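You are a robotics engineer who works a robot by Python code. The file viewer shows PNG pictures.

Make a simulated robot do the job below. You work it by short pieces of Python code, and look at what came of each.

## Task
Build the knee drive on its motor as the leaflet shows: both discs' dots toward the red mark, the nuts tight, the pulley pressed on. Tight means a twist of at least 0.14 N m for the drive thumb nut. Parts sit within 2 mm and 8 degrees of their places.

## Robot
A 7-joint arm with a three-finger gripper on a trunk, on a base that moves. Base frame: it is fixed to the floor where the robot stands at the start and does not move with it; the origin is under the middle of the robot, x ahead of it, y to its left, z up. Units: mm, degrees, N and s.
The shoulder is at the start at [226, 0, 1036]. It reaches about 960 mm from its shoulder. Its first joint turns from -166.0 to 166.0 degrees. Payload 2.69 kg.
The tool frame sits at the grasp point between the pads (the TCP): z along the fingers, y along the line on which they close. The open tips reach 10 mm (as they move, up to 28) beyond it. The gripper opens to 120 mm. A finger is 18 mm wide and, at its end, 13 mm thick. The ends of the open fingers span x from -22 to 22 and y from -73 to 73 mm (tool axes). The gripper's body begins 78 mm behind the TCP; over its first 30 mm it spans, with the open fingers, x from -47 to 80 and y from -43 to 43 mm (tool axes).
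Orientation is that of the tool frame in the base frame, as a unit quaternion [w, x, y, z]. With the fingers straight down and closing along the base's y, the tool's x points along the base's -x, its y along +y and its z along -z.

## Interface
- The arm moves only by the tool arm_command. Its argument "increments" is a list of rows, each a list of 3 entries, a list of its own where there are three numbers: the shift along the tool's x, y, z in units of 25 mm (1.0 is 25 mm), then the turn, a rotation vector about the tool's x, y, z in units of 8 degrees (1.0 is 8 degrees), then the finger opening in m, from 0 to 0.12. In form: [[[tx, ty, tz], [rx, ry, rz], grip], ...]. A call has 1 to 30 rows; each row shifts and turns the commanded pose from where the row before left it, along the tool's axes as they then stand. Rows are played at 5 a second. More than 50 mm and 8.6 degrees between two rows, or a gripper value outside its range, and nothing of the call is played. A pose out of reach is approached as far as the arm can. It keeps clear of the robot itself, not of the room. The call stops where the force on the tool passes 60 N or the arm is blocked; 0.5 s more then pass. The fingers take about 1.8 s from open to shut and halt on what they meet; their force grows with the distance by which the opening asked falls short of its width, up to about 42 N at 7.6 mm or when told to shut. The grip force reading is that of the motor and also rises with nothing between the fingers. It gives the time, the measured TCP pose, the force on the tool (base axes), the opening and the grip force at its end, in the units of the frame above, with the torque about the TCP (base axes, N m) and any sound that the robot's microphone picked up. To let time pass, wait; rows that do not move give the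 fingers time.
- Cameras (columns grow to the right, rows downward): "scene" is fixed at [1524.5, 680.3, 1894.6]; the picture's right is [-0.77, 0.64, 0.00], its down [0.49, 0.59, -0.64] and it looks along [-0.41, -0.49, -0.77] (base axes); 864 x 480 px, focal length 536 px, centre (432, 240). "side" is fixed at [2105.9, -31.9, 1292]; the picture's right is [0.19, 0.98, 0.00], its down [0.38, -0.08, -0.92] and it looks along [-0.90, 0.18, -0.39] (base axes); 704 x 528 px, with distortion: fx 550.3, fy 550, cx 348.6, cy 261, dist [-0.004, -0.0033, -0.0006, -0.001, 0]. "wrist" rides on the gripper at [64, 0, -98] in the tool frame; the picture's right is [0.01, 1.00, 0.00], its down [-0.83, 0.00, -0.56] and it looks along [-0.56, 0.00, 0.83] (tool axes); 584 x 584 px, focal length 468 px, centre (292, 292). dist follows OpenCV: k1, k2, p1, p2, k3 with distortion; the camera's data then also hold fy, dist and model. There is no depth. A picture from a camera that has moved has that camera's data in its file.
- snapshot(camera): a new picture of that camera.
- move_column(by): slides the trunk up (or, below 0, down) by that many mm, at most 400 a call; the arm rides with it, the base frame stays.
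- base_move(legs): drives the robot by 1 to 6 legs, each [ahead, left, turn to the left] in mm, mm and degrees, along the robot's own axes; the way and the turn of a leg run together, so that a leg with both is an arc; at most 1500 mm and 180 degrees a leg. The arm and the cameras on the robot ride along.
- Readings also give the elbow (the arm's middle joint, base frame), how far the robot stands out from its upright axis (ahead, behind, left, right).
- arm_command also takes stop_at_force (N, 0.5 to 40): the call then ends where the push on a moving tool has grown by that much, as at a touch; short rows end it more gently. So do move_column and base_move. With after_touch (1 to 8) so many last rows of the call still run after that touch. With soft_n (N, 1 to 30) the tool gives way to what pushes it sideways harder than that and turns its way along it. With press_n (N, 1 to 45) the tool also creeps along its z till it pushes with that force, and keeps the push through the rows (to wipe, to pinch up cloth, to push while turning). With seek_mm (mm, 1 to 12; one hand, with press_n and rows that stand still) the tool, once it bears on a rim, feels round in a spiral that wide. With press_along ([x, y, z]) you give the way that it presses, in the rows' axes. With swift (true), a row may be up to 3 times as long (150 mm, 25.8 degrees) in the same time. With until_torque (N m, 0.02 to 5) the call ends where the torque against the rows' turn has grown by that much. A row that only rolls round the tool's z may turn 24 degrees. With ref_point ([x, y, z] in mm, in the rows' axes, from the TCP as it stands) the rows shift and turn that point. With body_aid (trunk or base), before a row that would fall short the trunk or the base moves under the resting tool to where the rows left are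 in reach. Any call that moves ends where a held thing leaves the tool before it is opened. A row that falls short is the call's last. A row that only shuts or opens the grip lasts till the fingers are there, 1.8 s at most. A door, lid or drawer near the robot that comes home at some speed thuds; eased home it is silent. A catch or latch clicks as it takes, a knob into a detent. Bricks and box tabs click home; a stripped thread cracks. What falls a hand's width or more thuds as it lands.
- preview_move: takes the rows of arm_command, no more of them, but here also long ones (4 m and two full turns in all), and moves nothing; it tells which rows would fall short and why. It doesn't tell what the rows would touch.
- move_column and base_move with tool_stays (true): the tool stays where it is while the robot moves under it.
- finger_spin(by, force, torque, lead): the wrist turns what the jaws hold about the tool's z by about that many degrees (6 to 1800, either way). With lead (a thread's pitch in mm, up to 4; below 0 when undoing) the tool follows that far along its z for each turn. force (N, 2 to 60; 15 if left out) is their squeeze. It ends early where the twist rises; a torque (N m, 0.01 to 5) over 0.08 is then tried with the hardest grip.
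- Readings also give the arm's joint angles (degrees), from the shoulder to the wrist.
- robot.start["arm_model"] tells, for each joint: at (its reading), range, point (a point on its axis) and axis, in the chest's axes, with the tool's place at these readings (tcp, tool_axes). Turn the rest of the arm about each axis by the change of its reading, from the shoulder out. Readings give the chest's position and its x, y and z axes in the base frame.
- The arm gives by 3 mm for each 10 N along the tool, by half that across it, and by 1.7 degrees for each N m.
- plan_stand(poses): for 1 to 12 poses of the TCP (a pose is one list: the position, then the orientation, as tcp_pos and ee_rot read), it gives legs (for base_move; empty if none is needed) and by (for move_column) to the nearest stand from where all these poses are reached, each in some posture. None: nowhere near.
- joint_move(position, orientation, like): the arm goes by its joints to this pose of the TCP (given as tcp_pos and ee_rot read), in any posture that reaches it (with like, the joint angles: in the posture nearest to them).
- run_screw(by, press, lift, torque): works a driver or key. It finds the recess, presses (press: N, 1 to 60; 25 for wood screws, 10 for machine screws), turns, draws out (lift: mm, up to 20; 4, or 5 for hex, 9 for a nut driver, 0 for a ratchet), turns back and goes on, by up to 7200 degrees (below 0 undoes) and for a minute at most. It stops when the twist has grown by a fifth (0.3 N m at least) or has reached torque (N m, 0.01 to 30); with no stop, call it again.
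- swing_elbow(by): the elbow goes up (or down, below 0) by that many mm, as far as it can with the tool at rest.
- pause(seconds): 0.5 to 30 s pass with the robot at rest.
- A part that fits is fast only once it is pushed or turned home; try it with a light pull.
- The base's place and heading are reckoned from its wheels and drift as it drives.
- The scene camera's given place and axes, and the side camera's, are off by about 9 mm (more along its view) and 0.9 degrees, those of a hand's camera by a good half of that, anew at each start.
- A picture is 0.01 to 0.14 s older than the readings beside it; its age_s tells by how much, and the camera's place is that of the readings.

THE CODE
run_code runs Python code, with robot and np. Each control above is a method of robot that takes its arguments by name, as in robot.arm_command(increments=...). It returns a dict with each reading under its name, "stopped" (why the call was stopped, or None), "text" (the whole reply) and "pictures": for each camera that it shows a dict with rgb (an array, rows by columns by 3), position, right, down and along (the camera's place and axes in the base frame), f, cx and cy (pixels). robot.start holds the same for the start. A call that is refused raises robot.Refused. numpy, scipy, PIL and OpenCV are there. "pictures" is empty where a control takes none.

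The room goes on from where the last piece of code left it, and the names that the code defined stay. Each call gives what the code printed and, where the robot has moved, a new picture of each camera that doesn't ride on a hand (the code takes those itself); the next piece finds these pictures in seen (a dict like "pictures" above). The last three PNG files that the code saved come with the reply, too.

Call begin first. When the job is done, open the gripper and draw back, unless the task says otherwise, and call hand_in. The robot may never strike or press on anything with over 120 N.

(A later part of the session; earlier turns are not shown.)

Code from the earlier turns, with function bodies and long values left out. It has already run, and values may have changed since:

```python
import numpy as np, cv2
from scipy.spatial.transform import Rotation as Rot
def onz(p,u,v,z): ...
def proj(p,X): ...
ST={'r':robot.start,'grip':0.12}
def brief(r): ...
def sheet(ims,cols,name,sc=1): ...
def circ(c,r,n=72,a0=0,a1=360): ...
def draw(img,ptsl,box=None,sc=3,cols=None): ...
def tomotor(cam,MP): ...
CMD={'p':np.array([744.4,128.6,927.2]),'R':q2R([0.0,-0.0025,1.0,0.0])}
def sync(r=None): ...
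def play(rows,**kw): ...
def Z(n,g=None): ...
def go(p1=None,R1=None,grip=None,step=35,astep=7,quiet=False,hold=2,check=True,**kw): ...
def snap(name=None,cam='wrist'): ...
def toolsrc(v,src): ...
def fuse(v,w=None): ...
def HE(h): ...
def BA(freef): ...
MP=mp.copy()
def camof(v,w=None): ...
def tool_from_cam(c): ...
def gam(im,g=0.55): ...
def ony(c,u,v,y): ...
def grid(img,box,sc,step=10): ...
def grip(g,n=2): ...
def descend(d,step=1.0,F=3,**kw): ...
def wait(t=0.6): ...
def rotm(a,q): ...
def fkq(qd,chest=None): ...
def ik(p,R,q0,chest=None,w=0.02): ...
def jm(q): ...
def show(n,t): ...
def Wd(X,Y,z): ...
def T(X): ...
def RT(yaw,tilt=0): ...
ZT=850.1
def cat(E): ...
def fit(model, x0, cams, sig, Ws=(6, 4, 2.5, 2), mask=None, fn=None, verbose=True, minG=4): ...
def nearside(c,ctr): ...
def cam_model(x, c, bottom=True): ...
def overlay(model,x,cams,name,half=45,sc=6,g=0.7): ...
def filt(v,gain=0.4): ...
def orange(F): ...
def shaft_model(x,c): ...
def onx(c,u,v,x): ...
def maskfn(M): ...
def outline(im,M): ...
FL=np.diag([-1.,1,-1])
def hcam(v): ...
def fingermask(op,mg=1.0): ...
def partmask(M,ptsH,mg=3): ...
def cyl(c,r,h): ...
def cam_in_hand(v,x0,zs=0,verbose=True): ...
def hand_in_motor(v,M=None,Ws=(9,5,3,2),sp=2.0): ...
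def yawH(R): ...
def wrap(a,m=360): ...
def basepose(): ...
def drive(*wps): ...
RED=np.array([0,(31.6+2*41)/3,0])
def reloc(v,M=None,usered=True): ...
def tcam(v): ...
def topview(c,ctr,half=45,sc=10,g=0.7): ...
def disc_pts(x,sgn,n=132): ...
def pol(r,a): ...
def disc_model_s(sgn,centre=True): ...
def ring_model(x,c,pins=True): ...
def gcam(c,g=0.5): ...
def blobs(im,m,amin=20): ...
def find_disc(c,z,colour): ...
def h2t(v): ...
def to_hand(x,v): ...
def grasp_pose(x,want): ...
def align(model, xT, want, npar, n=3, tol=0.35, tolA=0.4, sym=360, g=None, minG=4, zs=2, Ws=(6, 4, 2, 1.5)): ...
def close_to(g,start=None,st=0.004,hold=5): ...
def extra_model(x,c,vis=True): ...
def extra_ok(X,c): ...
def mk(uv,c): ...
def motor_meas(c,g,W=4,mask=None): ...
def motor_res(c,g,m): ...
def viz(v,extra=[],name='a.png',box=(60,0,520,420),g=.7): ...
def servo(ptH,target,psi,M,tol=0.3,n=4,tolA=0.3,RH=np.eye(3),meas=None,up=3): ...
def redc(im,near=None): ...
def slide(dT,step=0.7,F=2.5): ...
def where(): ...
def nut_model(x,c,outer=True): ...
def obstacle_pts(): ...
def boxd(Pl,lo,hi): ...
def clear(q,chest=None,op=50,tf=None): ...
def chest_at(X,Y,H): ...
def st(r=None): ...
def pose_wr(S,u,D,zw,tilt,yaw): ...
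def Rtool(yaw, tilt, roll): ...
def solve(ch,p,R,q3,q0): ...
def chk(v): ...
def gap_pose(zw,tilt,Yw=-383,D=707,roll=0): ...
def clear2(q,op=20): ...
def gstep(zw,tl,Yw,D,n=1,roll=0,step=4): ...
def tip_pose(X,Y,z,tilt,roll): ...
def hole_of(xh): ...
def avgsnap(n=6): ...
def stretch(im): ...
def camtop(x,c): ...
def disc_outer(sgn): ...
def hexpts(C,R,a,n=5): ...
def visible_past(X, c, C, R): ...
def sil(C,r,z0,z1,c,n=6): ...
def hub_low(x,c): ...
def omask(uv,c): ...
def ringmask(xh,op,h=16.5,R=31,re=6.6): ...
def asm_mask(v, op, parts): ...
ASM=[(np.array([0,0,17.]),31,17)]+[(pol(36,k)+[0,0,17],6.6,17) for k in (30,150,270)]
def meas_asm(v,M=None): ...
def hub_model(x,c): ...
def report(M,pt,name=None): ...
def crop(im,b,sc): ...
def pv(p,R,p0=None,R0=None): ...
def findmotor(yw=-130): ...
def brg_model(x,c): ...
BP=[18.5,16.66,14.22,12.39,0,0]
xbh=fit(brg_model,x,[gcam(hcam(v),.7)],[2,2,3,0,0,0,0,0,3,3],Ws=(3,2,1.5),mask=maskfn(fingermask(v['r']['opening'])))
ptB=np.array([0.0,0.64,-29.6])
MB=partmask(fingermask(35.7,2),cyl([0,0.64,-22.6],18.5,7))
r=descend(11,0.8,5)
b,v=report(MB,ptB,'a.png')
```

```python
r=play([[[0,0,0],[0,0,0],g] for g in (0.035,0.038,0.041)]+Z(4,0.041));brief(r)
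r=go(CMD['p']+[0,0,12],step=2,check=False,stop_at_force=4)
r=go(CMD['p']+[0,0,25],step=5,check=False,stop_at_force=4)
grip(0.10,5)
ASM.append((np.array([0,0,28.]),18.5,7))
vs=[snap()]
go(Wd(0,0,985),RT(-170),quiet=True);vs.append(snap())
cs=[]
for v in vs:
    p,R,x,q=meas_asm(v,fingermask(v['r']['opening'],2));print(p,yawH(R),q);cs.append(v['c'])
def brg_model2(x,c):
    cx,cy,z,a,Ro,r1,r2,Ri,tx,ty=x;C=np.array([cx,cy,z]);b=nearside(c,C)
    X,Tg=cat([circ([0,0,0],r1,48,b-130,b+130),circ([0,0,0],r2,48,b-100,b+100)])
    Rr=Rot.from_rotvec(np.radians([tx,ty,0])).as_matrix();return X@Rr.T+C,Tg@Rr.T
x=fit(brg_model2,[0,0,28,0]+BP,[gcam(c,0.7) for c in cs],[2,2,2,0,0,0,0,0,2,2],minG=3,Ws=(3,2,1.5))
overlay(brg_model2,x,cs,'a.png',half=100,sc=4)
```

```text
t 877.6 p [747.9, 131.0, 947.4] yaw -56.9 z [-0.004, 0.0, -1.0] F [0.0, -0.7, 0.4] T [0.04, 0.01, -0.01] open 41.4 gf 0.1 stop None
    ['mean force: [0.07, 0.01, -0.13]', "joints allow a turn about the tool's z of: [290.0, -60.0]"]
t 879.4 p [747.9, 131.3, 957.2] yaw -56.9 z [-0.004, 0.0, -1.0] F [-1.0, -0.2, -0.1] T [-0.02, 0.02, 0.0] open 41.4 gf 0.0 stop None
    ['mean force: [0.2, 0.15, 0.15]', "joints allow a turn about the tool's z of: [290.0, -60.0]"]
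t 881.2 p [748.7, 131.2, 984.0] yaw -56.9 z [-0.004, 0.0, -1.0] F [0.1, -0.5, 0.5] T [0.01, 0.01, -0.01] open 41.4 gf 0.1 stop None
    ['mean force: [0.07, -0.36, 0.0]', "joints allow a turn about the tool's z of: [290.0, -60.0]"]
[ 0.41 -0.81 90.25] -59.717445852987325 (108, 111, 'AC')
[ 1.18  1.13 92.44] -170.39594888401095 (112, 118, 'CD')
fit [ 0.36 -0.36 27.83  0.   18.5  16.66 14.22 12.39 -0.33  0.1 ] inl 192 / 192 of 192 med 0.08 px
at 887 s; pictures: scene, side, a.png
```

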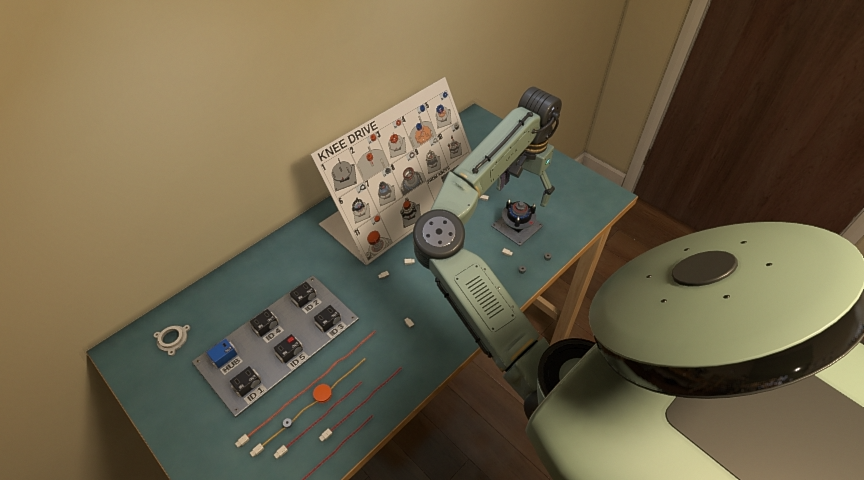

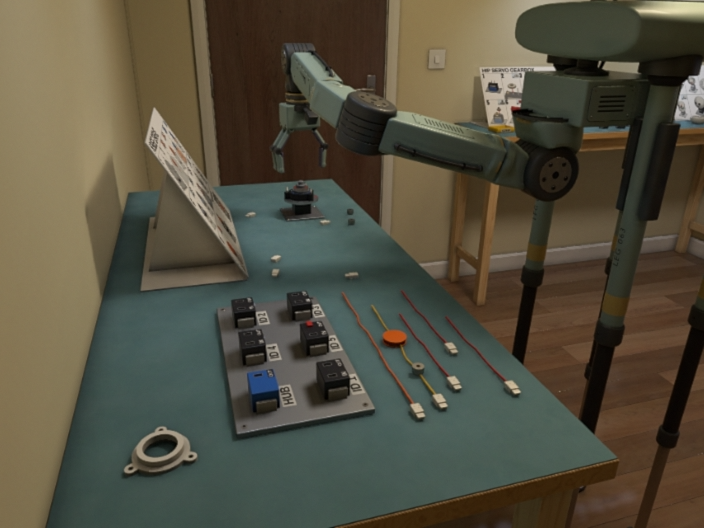

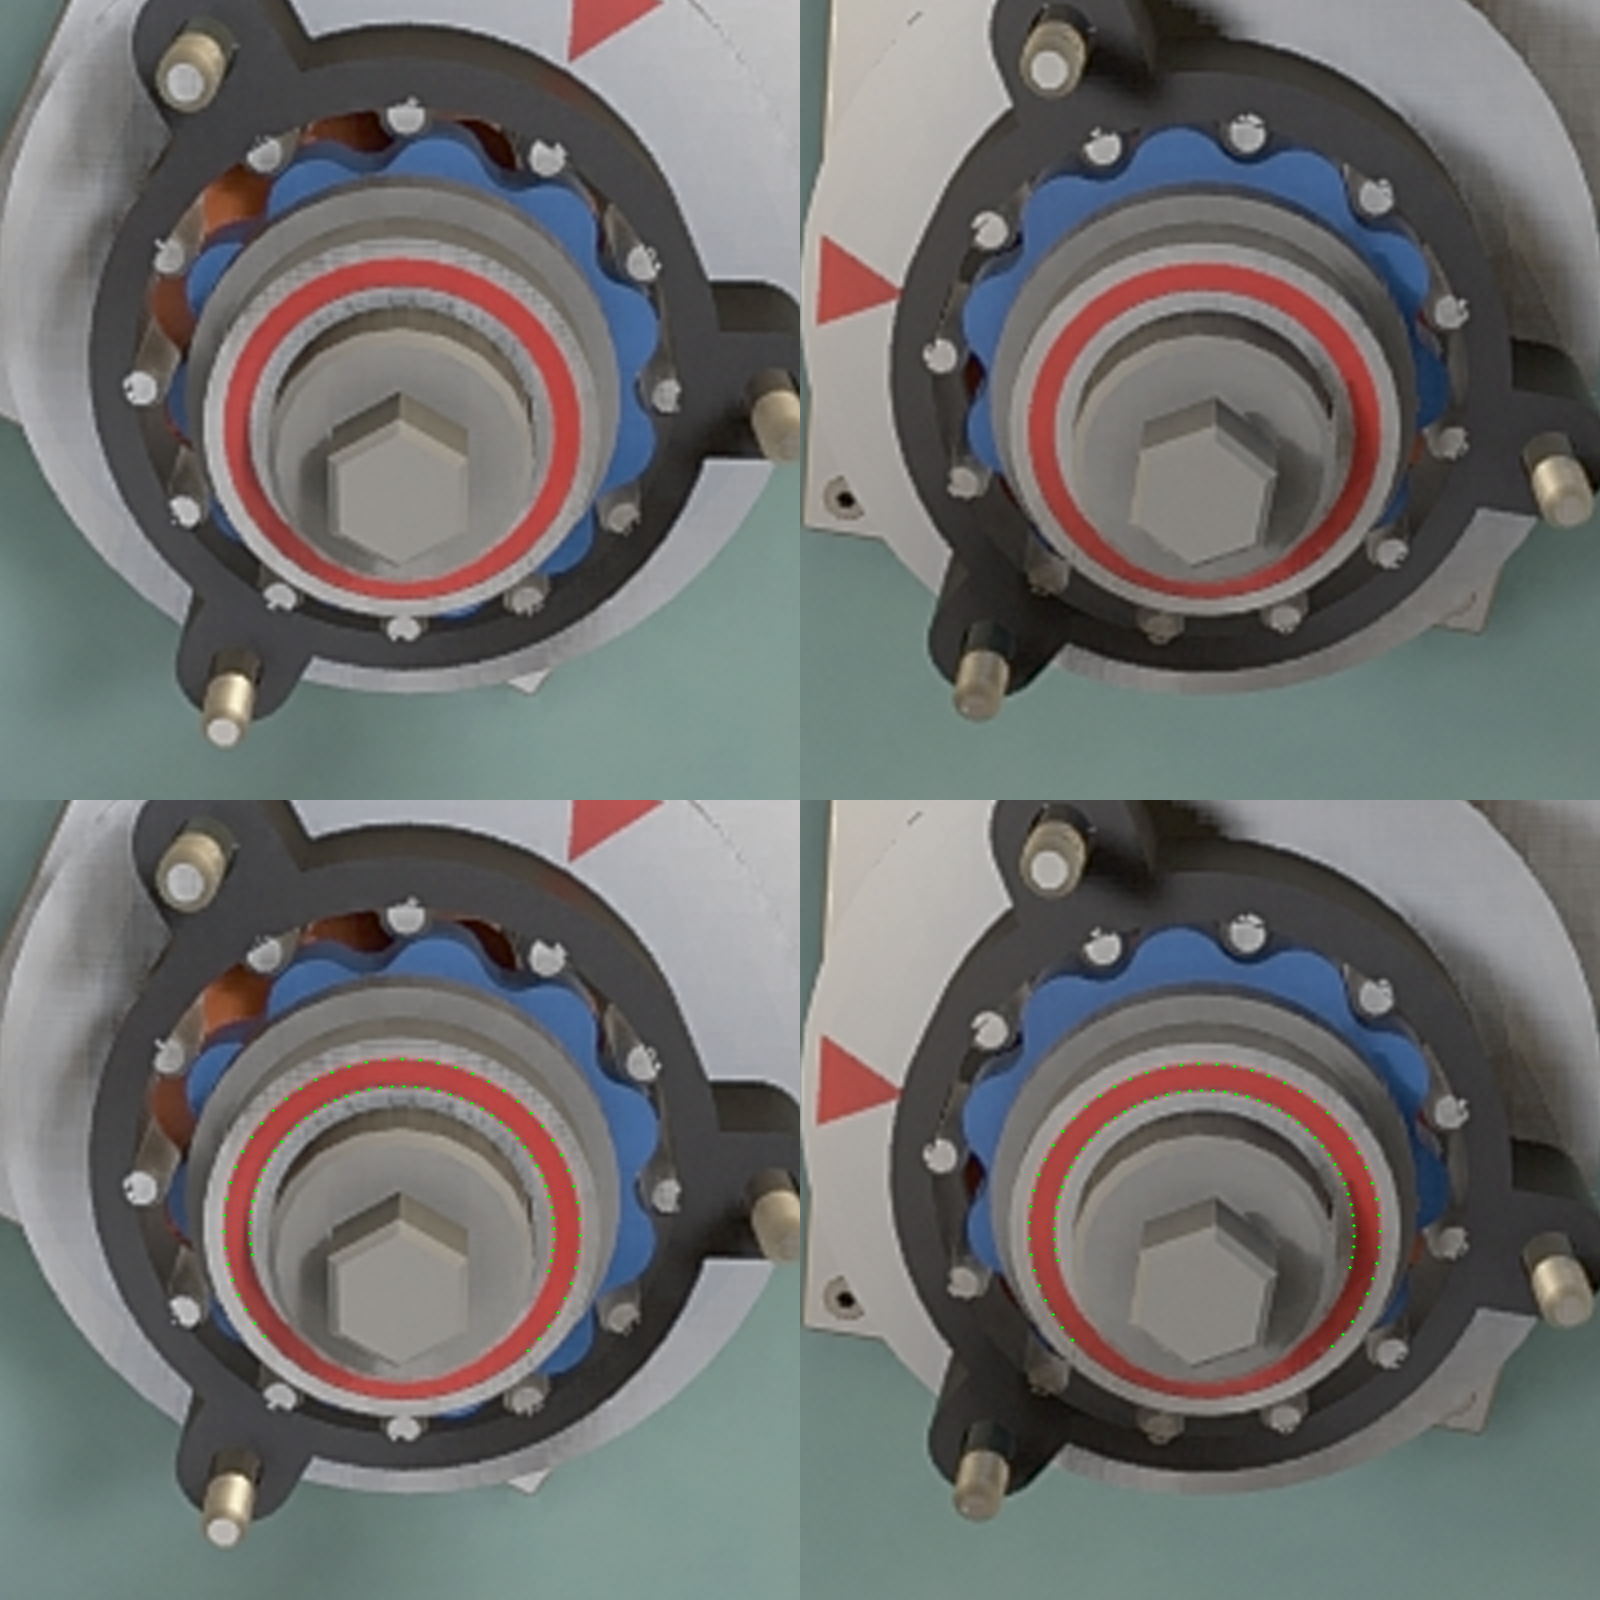

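```python
go(Wd(0,0,1010),RT(-120),quiet=True);go(Wd(400,20,1010),RT(-90),quiet=True)
drive((660,625,-91.5),(660,530,-91.5))
go(Wd(785,-300,980),RT(-90),quiet=True);v=snap('a.png');filt(v,.6);brief(ST['r']);print(ST['r']['joint angles'],T(ST['r']['elbow']))
```

```text
[[-7.0, 262.0, 0.0], [95.0, 2.0, 0.0]]
t 895.8 p [1413.3, 90.4, 1011.3] yaw -87.6 z [0.003, 0.003, -1.0] F [-0.5, 1.1, 0.5] T [0.07, 0.02, 0.05] open 100.5 gf 0.0 stop None
base (array([666.93, 529.73]), np.float64(-91.63706150758776))
t 898.0 p [1548.3, -129.9, 981.3] yaw -87.1 z [-0.003, -0.0, -1.0] F [0.9, 0.3, 0.4] T [0.01, -0.04, -0.02] open 100.5 gf 0.0 stop None
    ['mean force: [0.53, -0.93, 0.38]', "joints allow a turn about the tool's z of: [190.0, -150.0]"]
[-47.9, 103.3, 80.6, 65.8, -98.7, -103.8, -21.8] [ 884.61   35.05 1125.4 ]
at 898 s; pictures: scene, side, a.png
```

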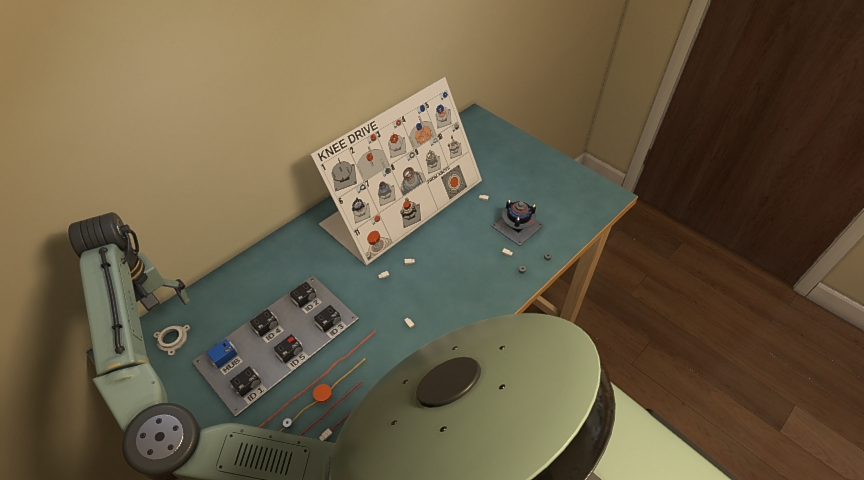

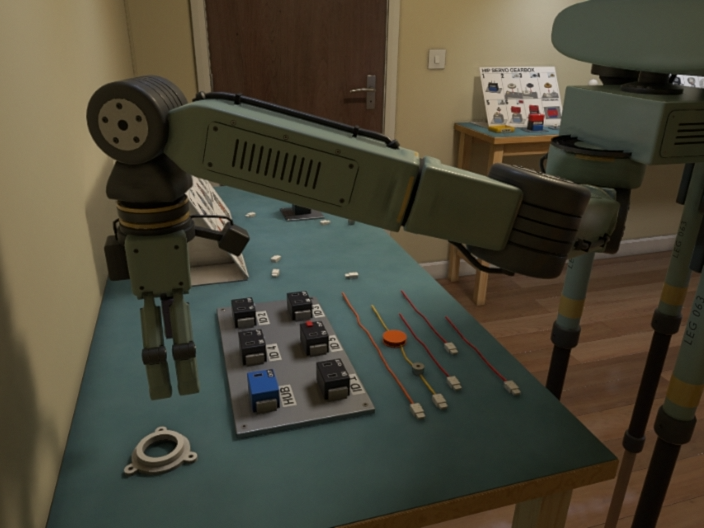

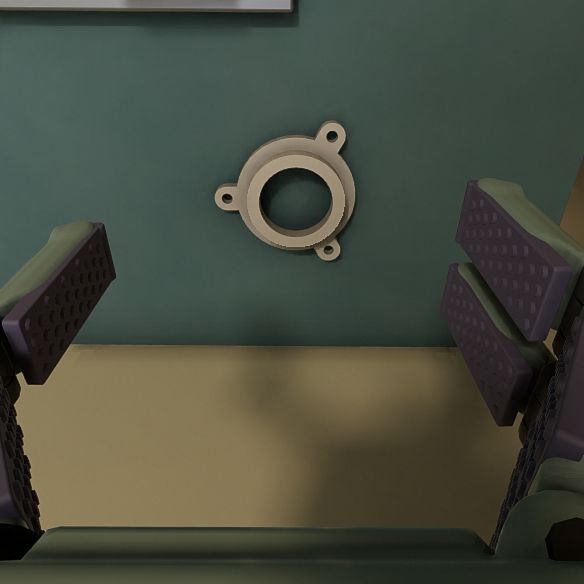

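```python
c=tcam(v)
print('wall',onz(c,100,345,ZT),onz(c,440,347,ZT))
for u in ((226.5,198),(332,135),(328.5,250)): print(onz(c,*u,854))
print(onz(c,297,202,864))
CAPV=[avgsnap(3)]
for yw,(dx,dy) in ((-45,(0,15)),(-135,(0,15))):
    go(Wd(790+dx,-335+dy,950),RT(yw),quiet=True);v=avgsnap(3);filt(v,.3);CAPV.append(v)
sheet([draw(gam(x['rgb'],.7),[],(170,60,430,320),2) for x in CAPV],3,'a.png')
```

```text
wall [ 664.77 -431.75  850.1 ] [ 886.72 -431.68  850.1 ]
[ 755.09 -328.2   854.  ]
[ 808.7  -295.46  854.  ]
[ 810.09 -358.62  854.  ]
[ 791.98 -326.07  864.  ]
at 904 s; pictures: scene, side, a.png
```

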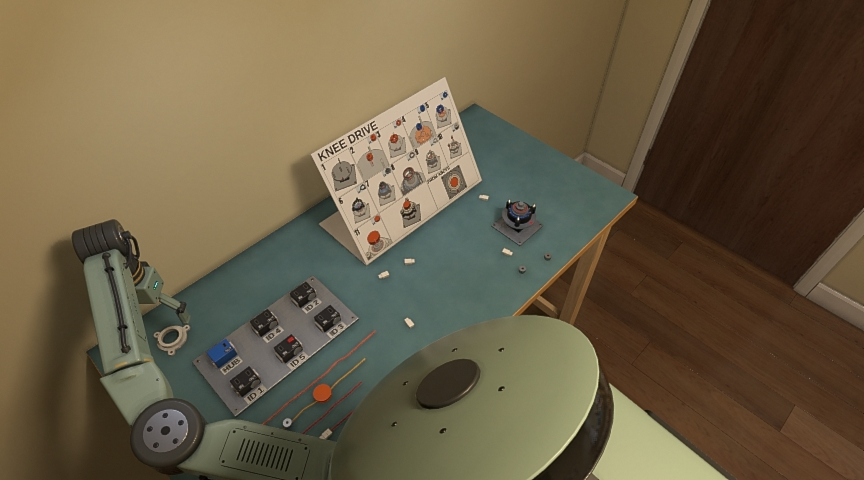

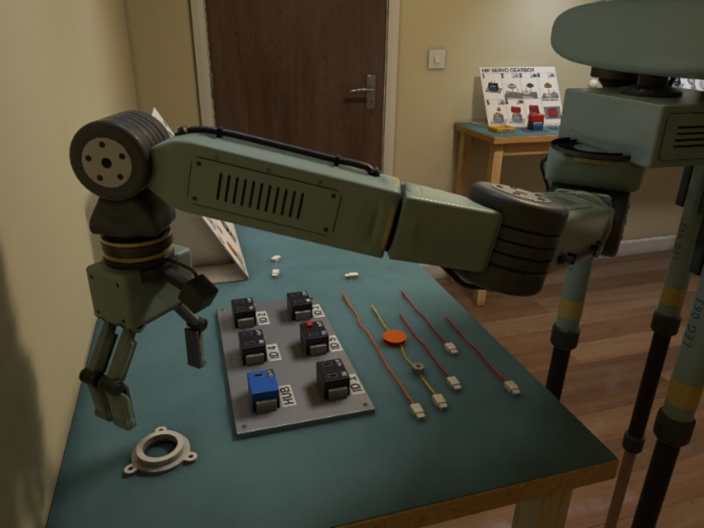

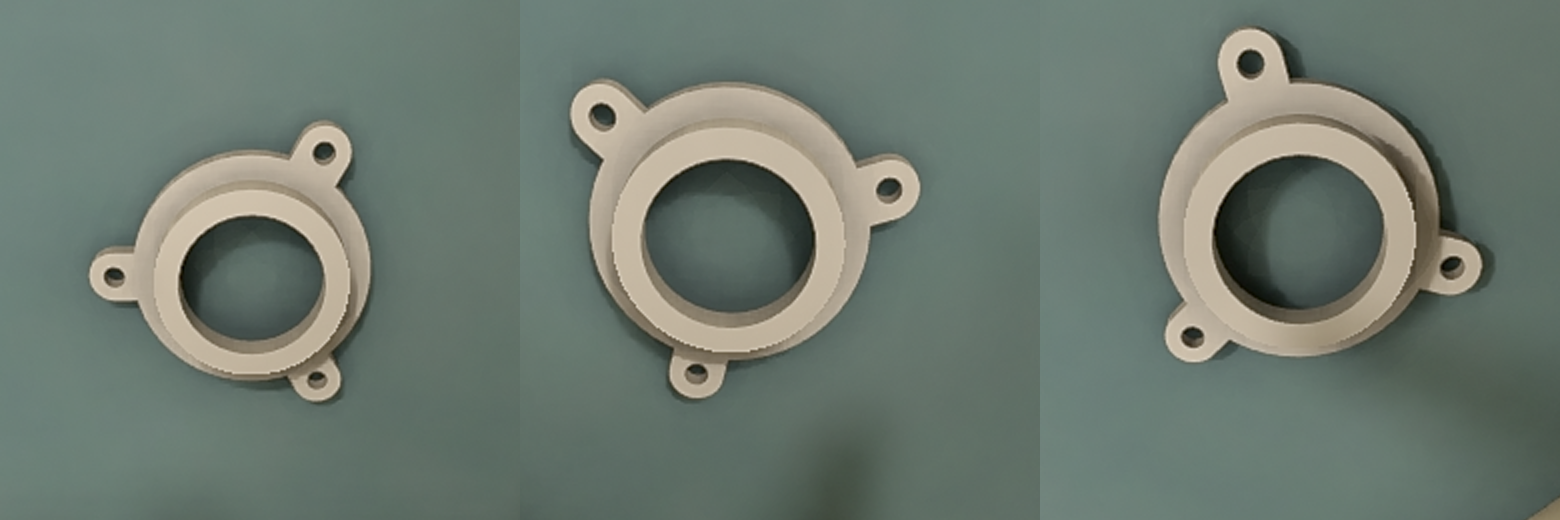

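```python
def cap_model(x,c):
    cx,cy,z,a,Rp,re,rh,Rc,Ri,hc=x;C=np.array([cx,cy,z]);b=nearside(c,C);E=[]
    for k in range(3):
        e=C+pol(36,a+120*k);an=a+120*k;be=nearside(c,e)
        hidden=abs(wrap(an-b))>150
        E.append(circ(e,rh,10,be-90,be+90))
        E.append(circ(e,re,14,an-90,an+90))
        E.append(circ(C,Rp,14,an+20,an+100))
    E+= [circ(C+[0,0,hc],Ri,30,b-100,b+100),circ(C+[0,0,hc],Rc,48)]
    return cat(E)
cc_=[tcam(v) for v in CAPV]
x0=[791.3,-327.4,854,61.3,31,6.5,2.8,25,19,9]
for c in cc_: x=fit(cap_model,x0,[gcam(c,.7)],[2,2,0,3,1,1,1,1,1,3],Ws=(4,2.5,2,1.5),minG=3)
xc=fit(cap_model,x,[gcam(c,.7) for c in cc_],[2,2,2,3,1,1,1,1,1,3],Ws=(3,2.5,2,1.5),minG=3)
overlay(cap_model,x,cc_[2:],'a.png',half=110,sc=4)
```

```text
fit [ 791.21 -327.61  854.     61.16   31.06    6.59    2.68   25.     18.71    7.95] inl 192 / 192 of 192 med 0.07 px
fit [ 792.01 -327.03  854.     61.18   31.08    6.62    2.74   25.02   18.76    7.91] inl 192 / 192 of 192 med 0.06 px
fit [ 791.55 -326.85  854.     61.12   31.03    6.56    2.71   24.98   18.71    8.02] inl 188 / 190 of 192 med 0.06 px
fit [ 791.73 -326.72  855.04   61.17   30.9     6.45    2.72   24.88   18.66    7.94] inl 456 / 574 of 576 med 0.23 px
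at 904 s; pictures: a.png
```

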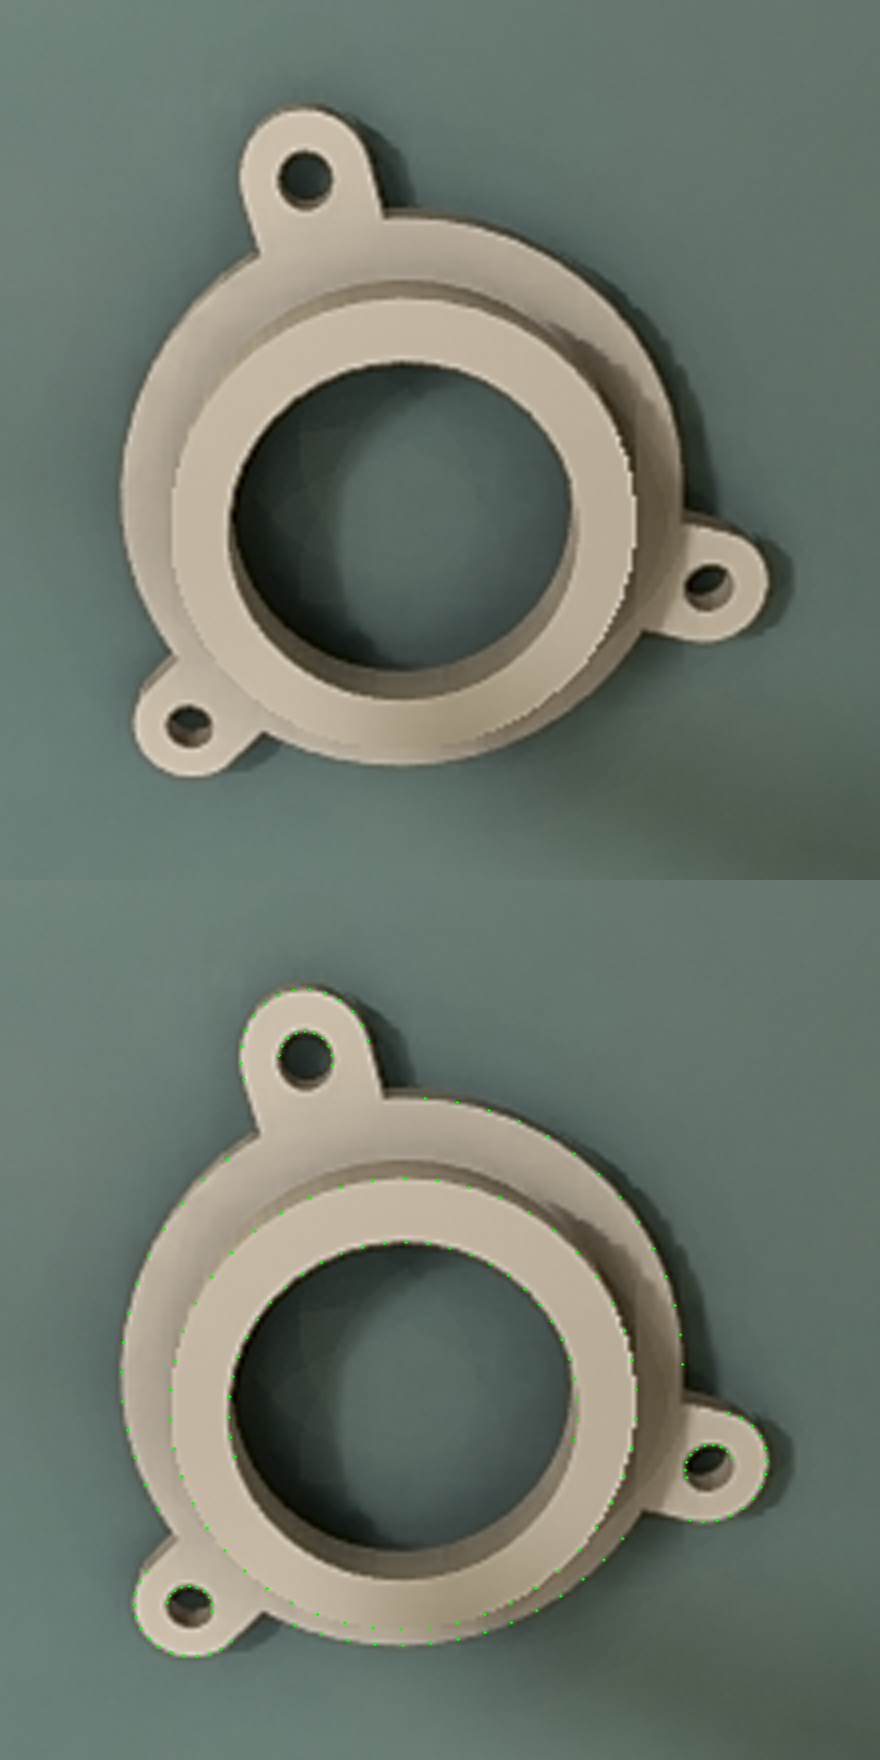

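```python
CP=[31.03,6.56,2.72,24.98,18.72,7.98]
go(Wd(791.6,-320,950),RT(-80),quiet=True,grip=0.062,hold=5);go(Wd(791.6,-327,925),RT(-28.85),quiet=True)
go(Wd(791.6,-327,899),RT(-28.85),quiet=True,step=6,stop_at_force=4);v=snap();filt(v,.3)
xh,v=align(cap_model,[791.6,-327,854.3,61.15]+CP,(0,0.4,90),6,sym=120,g=.7,minG=3,tol=0.5,Ws=(5,3,2,1.5))
overlay(cap_model,xh,[hcam(v)],'a.png',half=150,sc=3);brief(ST['r'])
```

```text
in hand [ -0.23  -0.91 -45.59  89.96] e [-0.23 -1.31] -0.04
in hand [  0.13   0.41 -46.18  89.94] e [0.13 0.01] -0.06
t 911.9 p [1554.5, -156.8, 898.7] yaw -25.8 z [0.002, 0.008, -1.0] F [-0.4, 1.0, 0.6] T [0.01, -0.05, 0.02] open 62.4 gf 0.1 stop None
    ['mean force: [-0.16, 0.06, 0.31]', "joints allow a turn about the tool's z of: [250.0, -90.0]"]
at 912 s; pictures: scene, side, a.png
```

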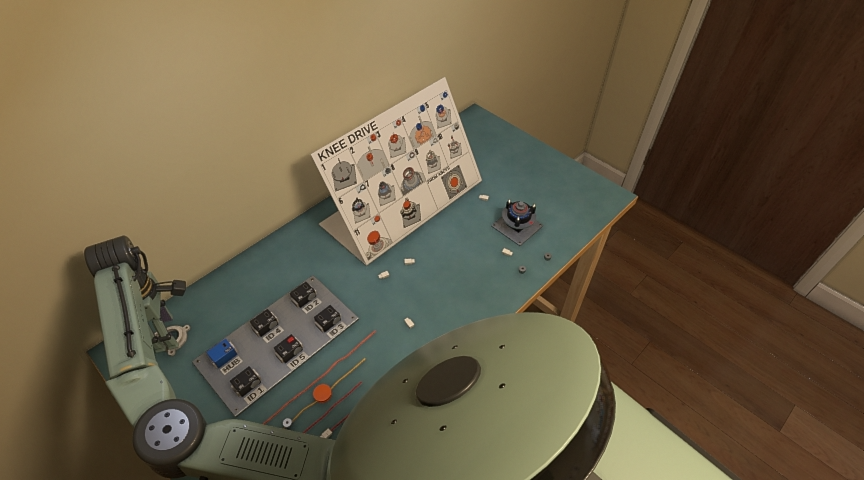

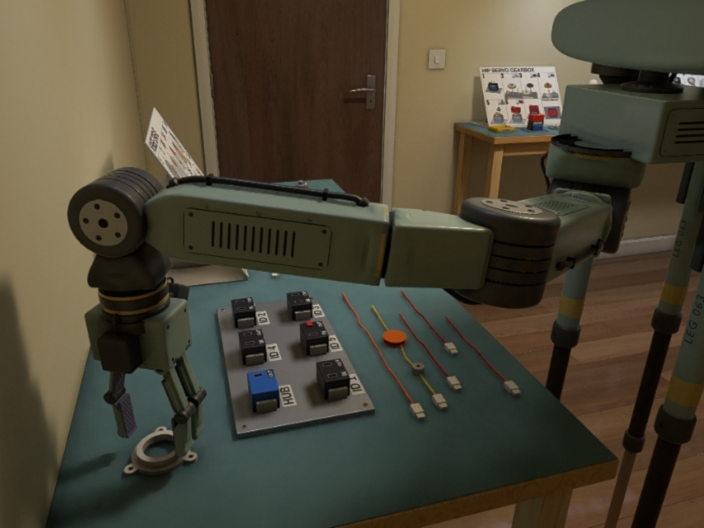

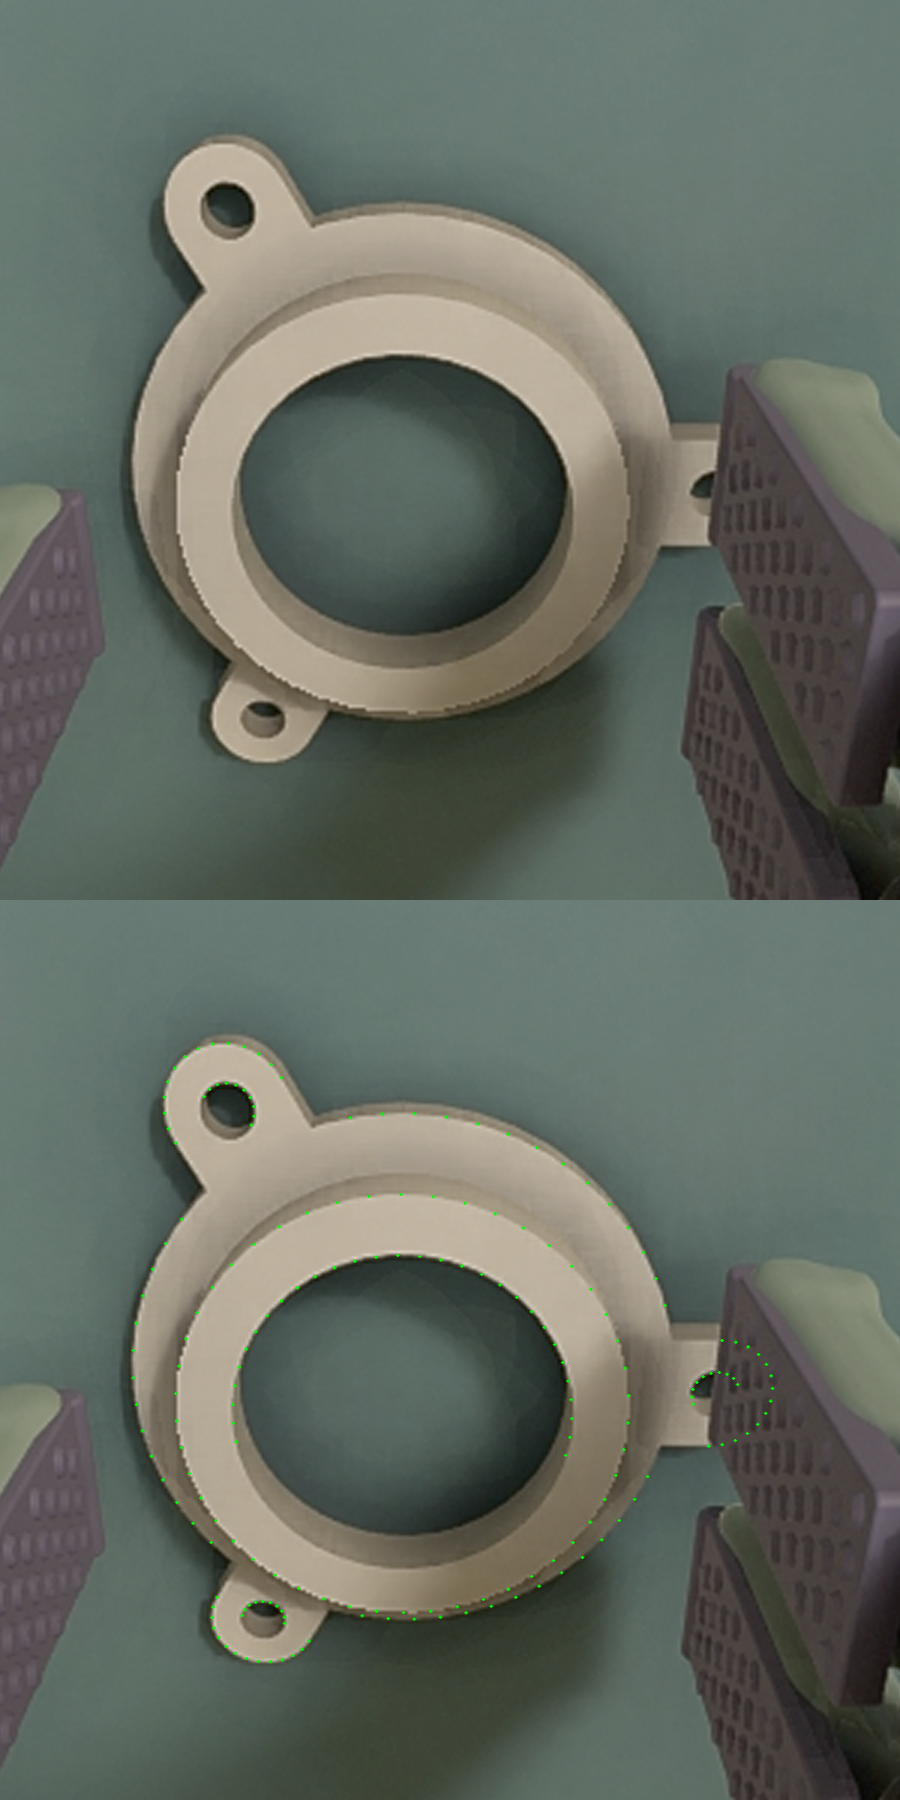

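```python
def tilted(model):
    def f(x,c):
        X,Tg=model(x[:-2],c);C=np.array(x[:3]);Rr=Rot.from_rotvec(np.radians([x[-2],x[-1],0])).as_matrix()
        return (X-C)@Rr.T+C,Tg@Rr.T
    return f
capT=tilted(cap_model)
def capfit(x,v,Ws=(4,2.5,1.5)): return fit(capT,x,[gcam(hcam(v),.7)],[2,2,3,3]+[0]*6+[3,3],Ws=Ws,mask=maskfn(fingermask(v['r']['opening'])),minG=3)
x=capfit(list(xh)+[0,0],v)
RHw=CMD['R']@FL;dR=Rot.from_rotvec(RHw@np.radians([x[-2],x[-1],0])).as_matrix()
go(CMD['p']-[0,0,7],dR@CMD['R'],step=2,check=False,stop_at_force=3,grip=0.059)
v=snap();x[2]+=7;x[-2:]=0;x=capfit(x,v)
```

```text
fit [  0.17   0.39 -46.29  89.92  31.03   6.56   2.72  24.98  18.72   7.98  -0.34  -0.12] inl 170 / 171 of 192 med 0.08 px
t 913.3 p [1555.1, -155.9, 893.5] yaw -25.9 z [-0.004, -0.001, -1.0] F [-1.0, 0.7, 0.2] T [-0.03, -0.02, 0.05] open 59.3 gf 0.1 stop None
    ['mean force: [0.13, -0.28, -0.12]', "joints allow a turn about the tool's z of: [250.0, -90.0]"]
fit [ -0.05   0.36 -39.31  89.91  31.03   6.56   2.72  24.98  18.72   7.98   0.17  -0.18] inl 165 / 168 of 192 med 0.10 px
at 913 s; pictures: scene, side
```

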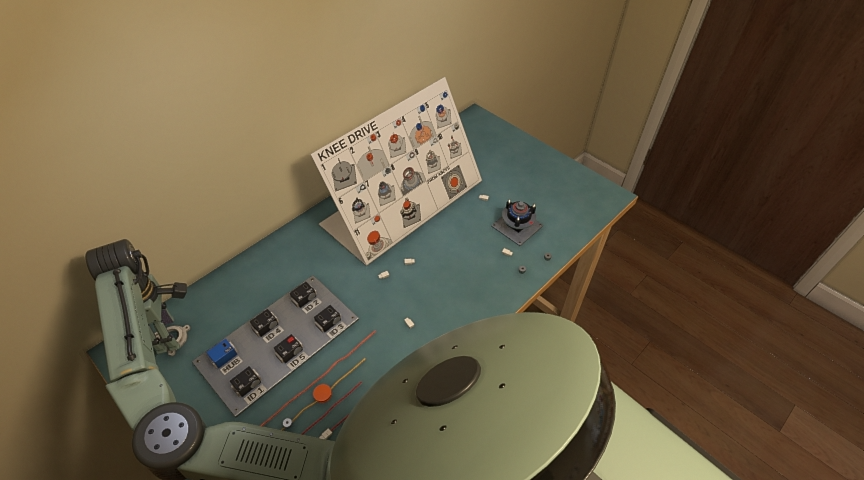

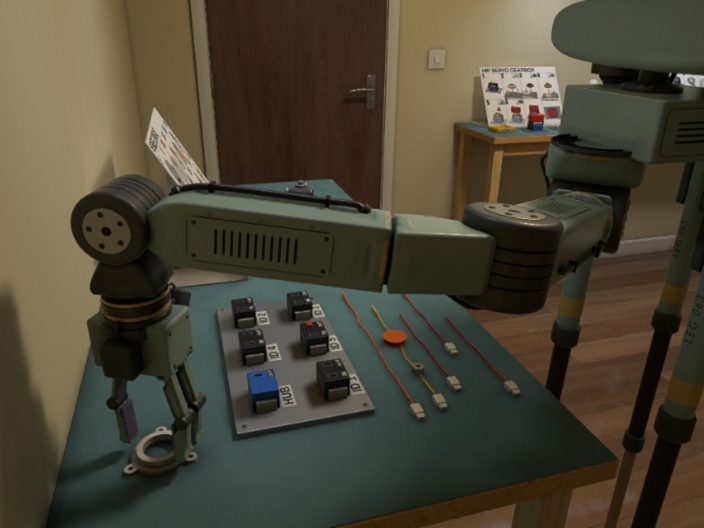

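```python
r=descend(10.5,1.2,3);play(Z(2,0.059));brief(ST['r'])
v=snap();x[2]+=10.5;x=capfit(x,v)
if abs(x[2]+28.8)<1.0 and abs(x[0])<0.8:
    close_to(0.043)
    v=snap();x=capfit(x,v)
    go(CMD['p']+[0,0,10],step=2,check=False,stop_at_force=4);go(CMD['p']+[0,0,40],step=10)
    v=snap('b.png');xcap=capfit(x,v)
```

```text
t 915.9 p [1555.8, -156.1, 882.2] yaw -25.9 z [-0.004, -0.001, -1.0] F [-0.7, -0.2, 0.2] T [0.02, -0.01, 0.02] open 59.3 gf 0.0 stop None
    ['mean force: [-0.09, 0.42, 0.31]', "joints allow a turn about the tool's z of: [250.0, -90.0]"]
fit [ -0.23   0.39 -28.41  89.9   31.03   6.56   2.72  24.98  18.72   7.98   0.2   -0.16] inl 160 / 162 of 192 med 0.14 px
t 918.5 p [1554.4, -155.7, 882.6] yaw -26.1 z [-0.005, -0.003, -1.0] F [0.1, 0.2, 0.4] T [0.02, 0.02, -0.02] open 48.8 gf 26.0 stop None
    ['mean force: [-0.01, 0.24, 0.23]', "joints allow a turn about the tool's z of: [250.0, -90.0]"]
fit [ -0.29   0.76 -28.89  90.05  31.03   6.56   2.72  24.98  18.72   7.98   0.28  -0.03] inl 136 / 140 of 192 med 0.15 px
t 920.1 p [1554.4, -155.6, 892.5] yaw -26.1 z [-0.005, -0.003, -1.0] F [-1.7, -0.8, 0.4] T [0.0, -0.02, -0.05] open 48.8 gf 26.1 stop None
    ['mean force: [-0.38, 0.05, -0.24]', "joints allow a turn about the tool's z of: [250.0, -90.0]"]
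t 921.5 p [1554.9, -154.4, 932.9] yaw -26.1 z [-0.005, -0.003, -1.0] F [0.1, 0.7, -0.3] T [0.01, -0.02, 0.02] open 48.8 gf 26.1 stop None
    ['mean force: [0.15, 0.5, 0.21]', "joints allow a turn about the tool's z of: [250.0, -90.0]"]
fit [ -0.28   0.76 -28.97  90.05  31.03   6.56   2.72  24.98  18.72   7.98   0.19  -0.09] inl 131 / 135 of 192 med 0.20 px
at 921 s; pictures: scene, side, b.png
```

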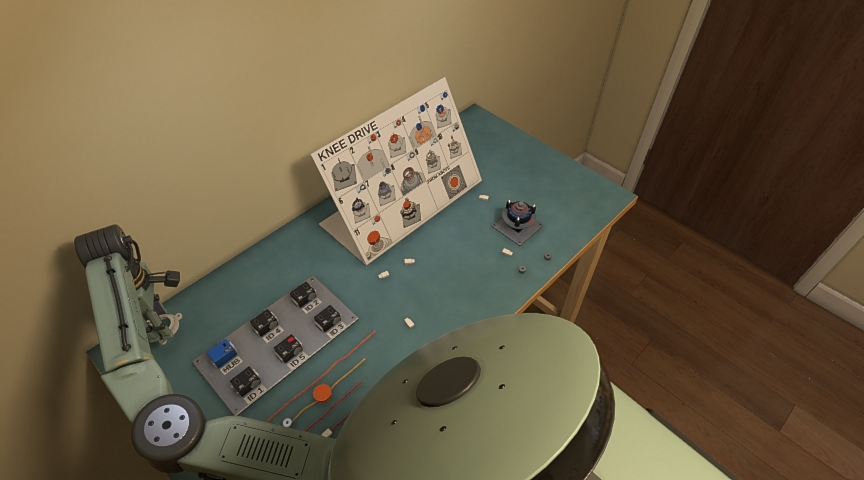

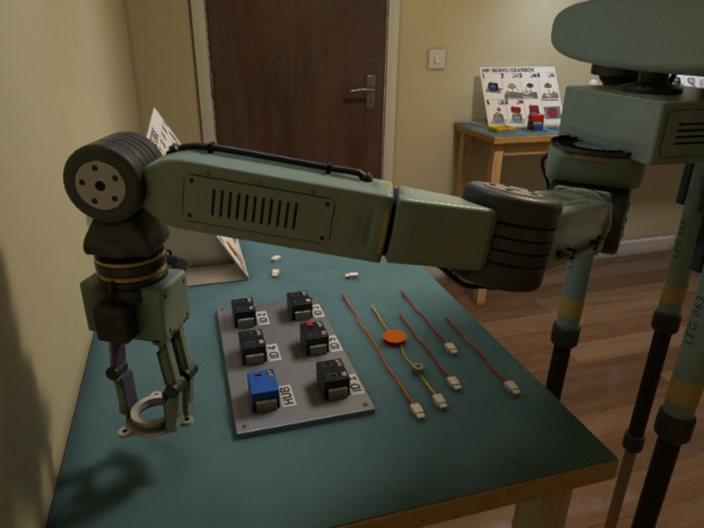

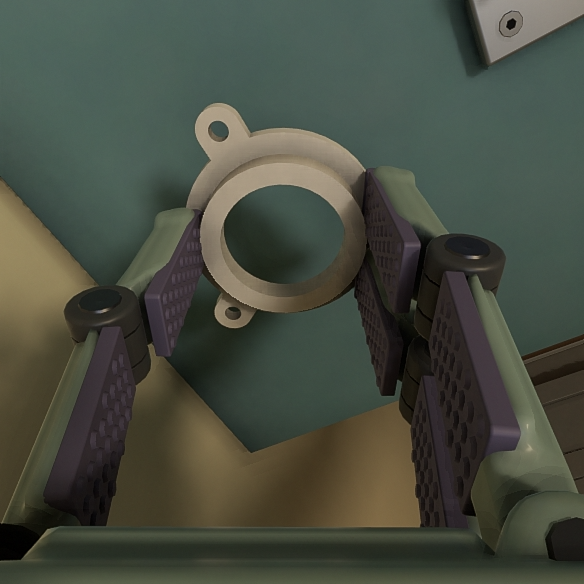

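```python
go(Wd(785,-300,1005),RT(-45),quiet=True);go(Wd(660,-50,1010),RT(-60),quiet=True)
drive((660,610,-91.5),(400,610,-91.5))
go(Wd(150,30,1015),RT(-60),quiet=True)
go(Wd(20,-25,1015),RT(-60),quiet=True);v=snap('b.png');filt(v,.7)
Cc=np.array(xcap[:3])
MC=fingermask(48.8,2)
for C_,r_,h_ in [(Cc,31,4),(Cc+[0,0,8],25,8)]+[(Cc+pol(36,90+120*k),6.6,4) for k in range(3)]: MC=partmask(MC,cyl(C_,r_,h_))
print(proj(tomotor(camof(v),MP),RED))
```

```text
[[-81.0, -9.0, 0.0], [7.0, -260.0, 0.0]]
t 928.0 p [1137.4, 185.3, 1012.0] yaw -57.1 z [0.001, 0.002, -1.0] F [0.2, -0.3, 0.2] T [0.01, 0.03, 0.01] open 48.8 gf 26.3 stop None
base (array([393.24, 615.49]), np.float64(-91.93706150758776))
[317.92  -9.72]
at 933 s; pictures: scene, side, b.png
```

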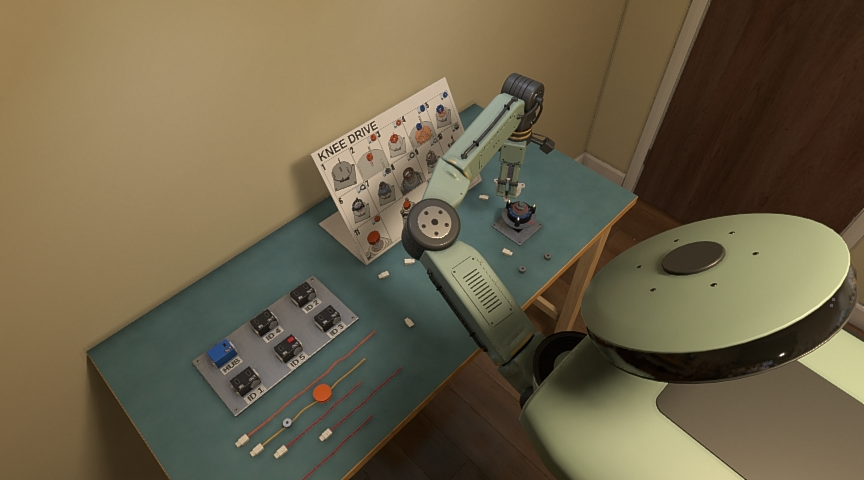

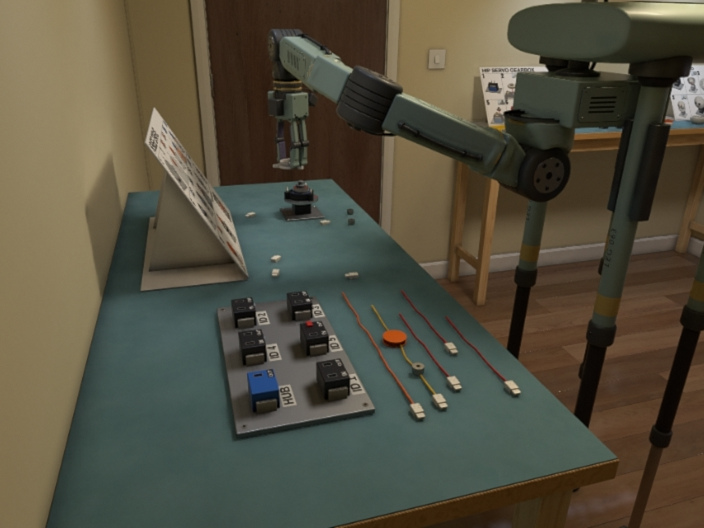

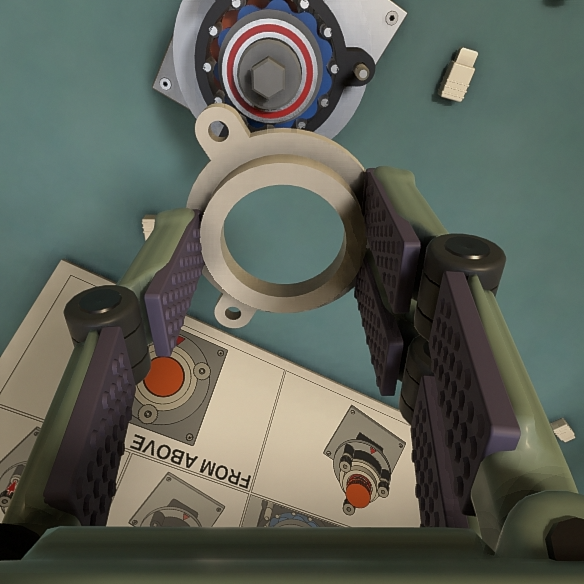

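```python
X=onz(camof(v),268,76,MP[2]+43);print(X,MP);MP[:2]=X[:2]
go(Wd(0,0,995),RT(-60),quiet=True,step=10);v=snap();filt(v,.5)
reloc(v,MC|asm_mask(v,48.8,ASM),usered=False)
p,R,x,q=meas_asm(v,MC);print(p,yawH(R),q);viz(v)
xcap=capfit(xcap,v,Ws=(2,1.5))
```

```text
[744.94 138.21 937.18] [748.91 132.2  894.18   2.84]
MP [745.49 136.51 894.18   2.7 ] z seen 893.14 (82, 83, 'ABC') [ 0.01  0.07  1.03 -0.11  0.02  0.01]
[  0.19   1.87 102.45] -59.83276479481405 (86, 87, 'ABC')
fit [ -0.3    0.8  -28.84  90.    31.03   6.56   2.72  24.98  18.72   7.98   0.27   0.01] inl 128 / 138 of 192 med 0.20 px
at 934 s; pictures: scene, side, a.png
```

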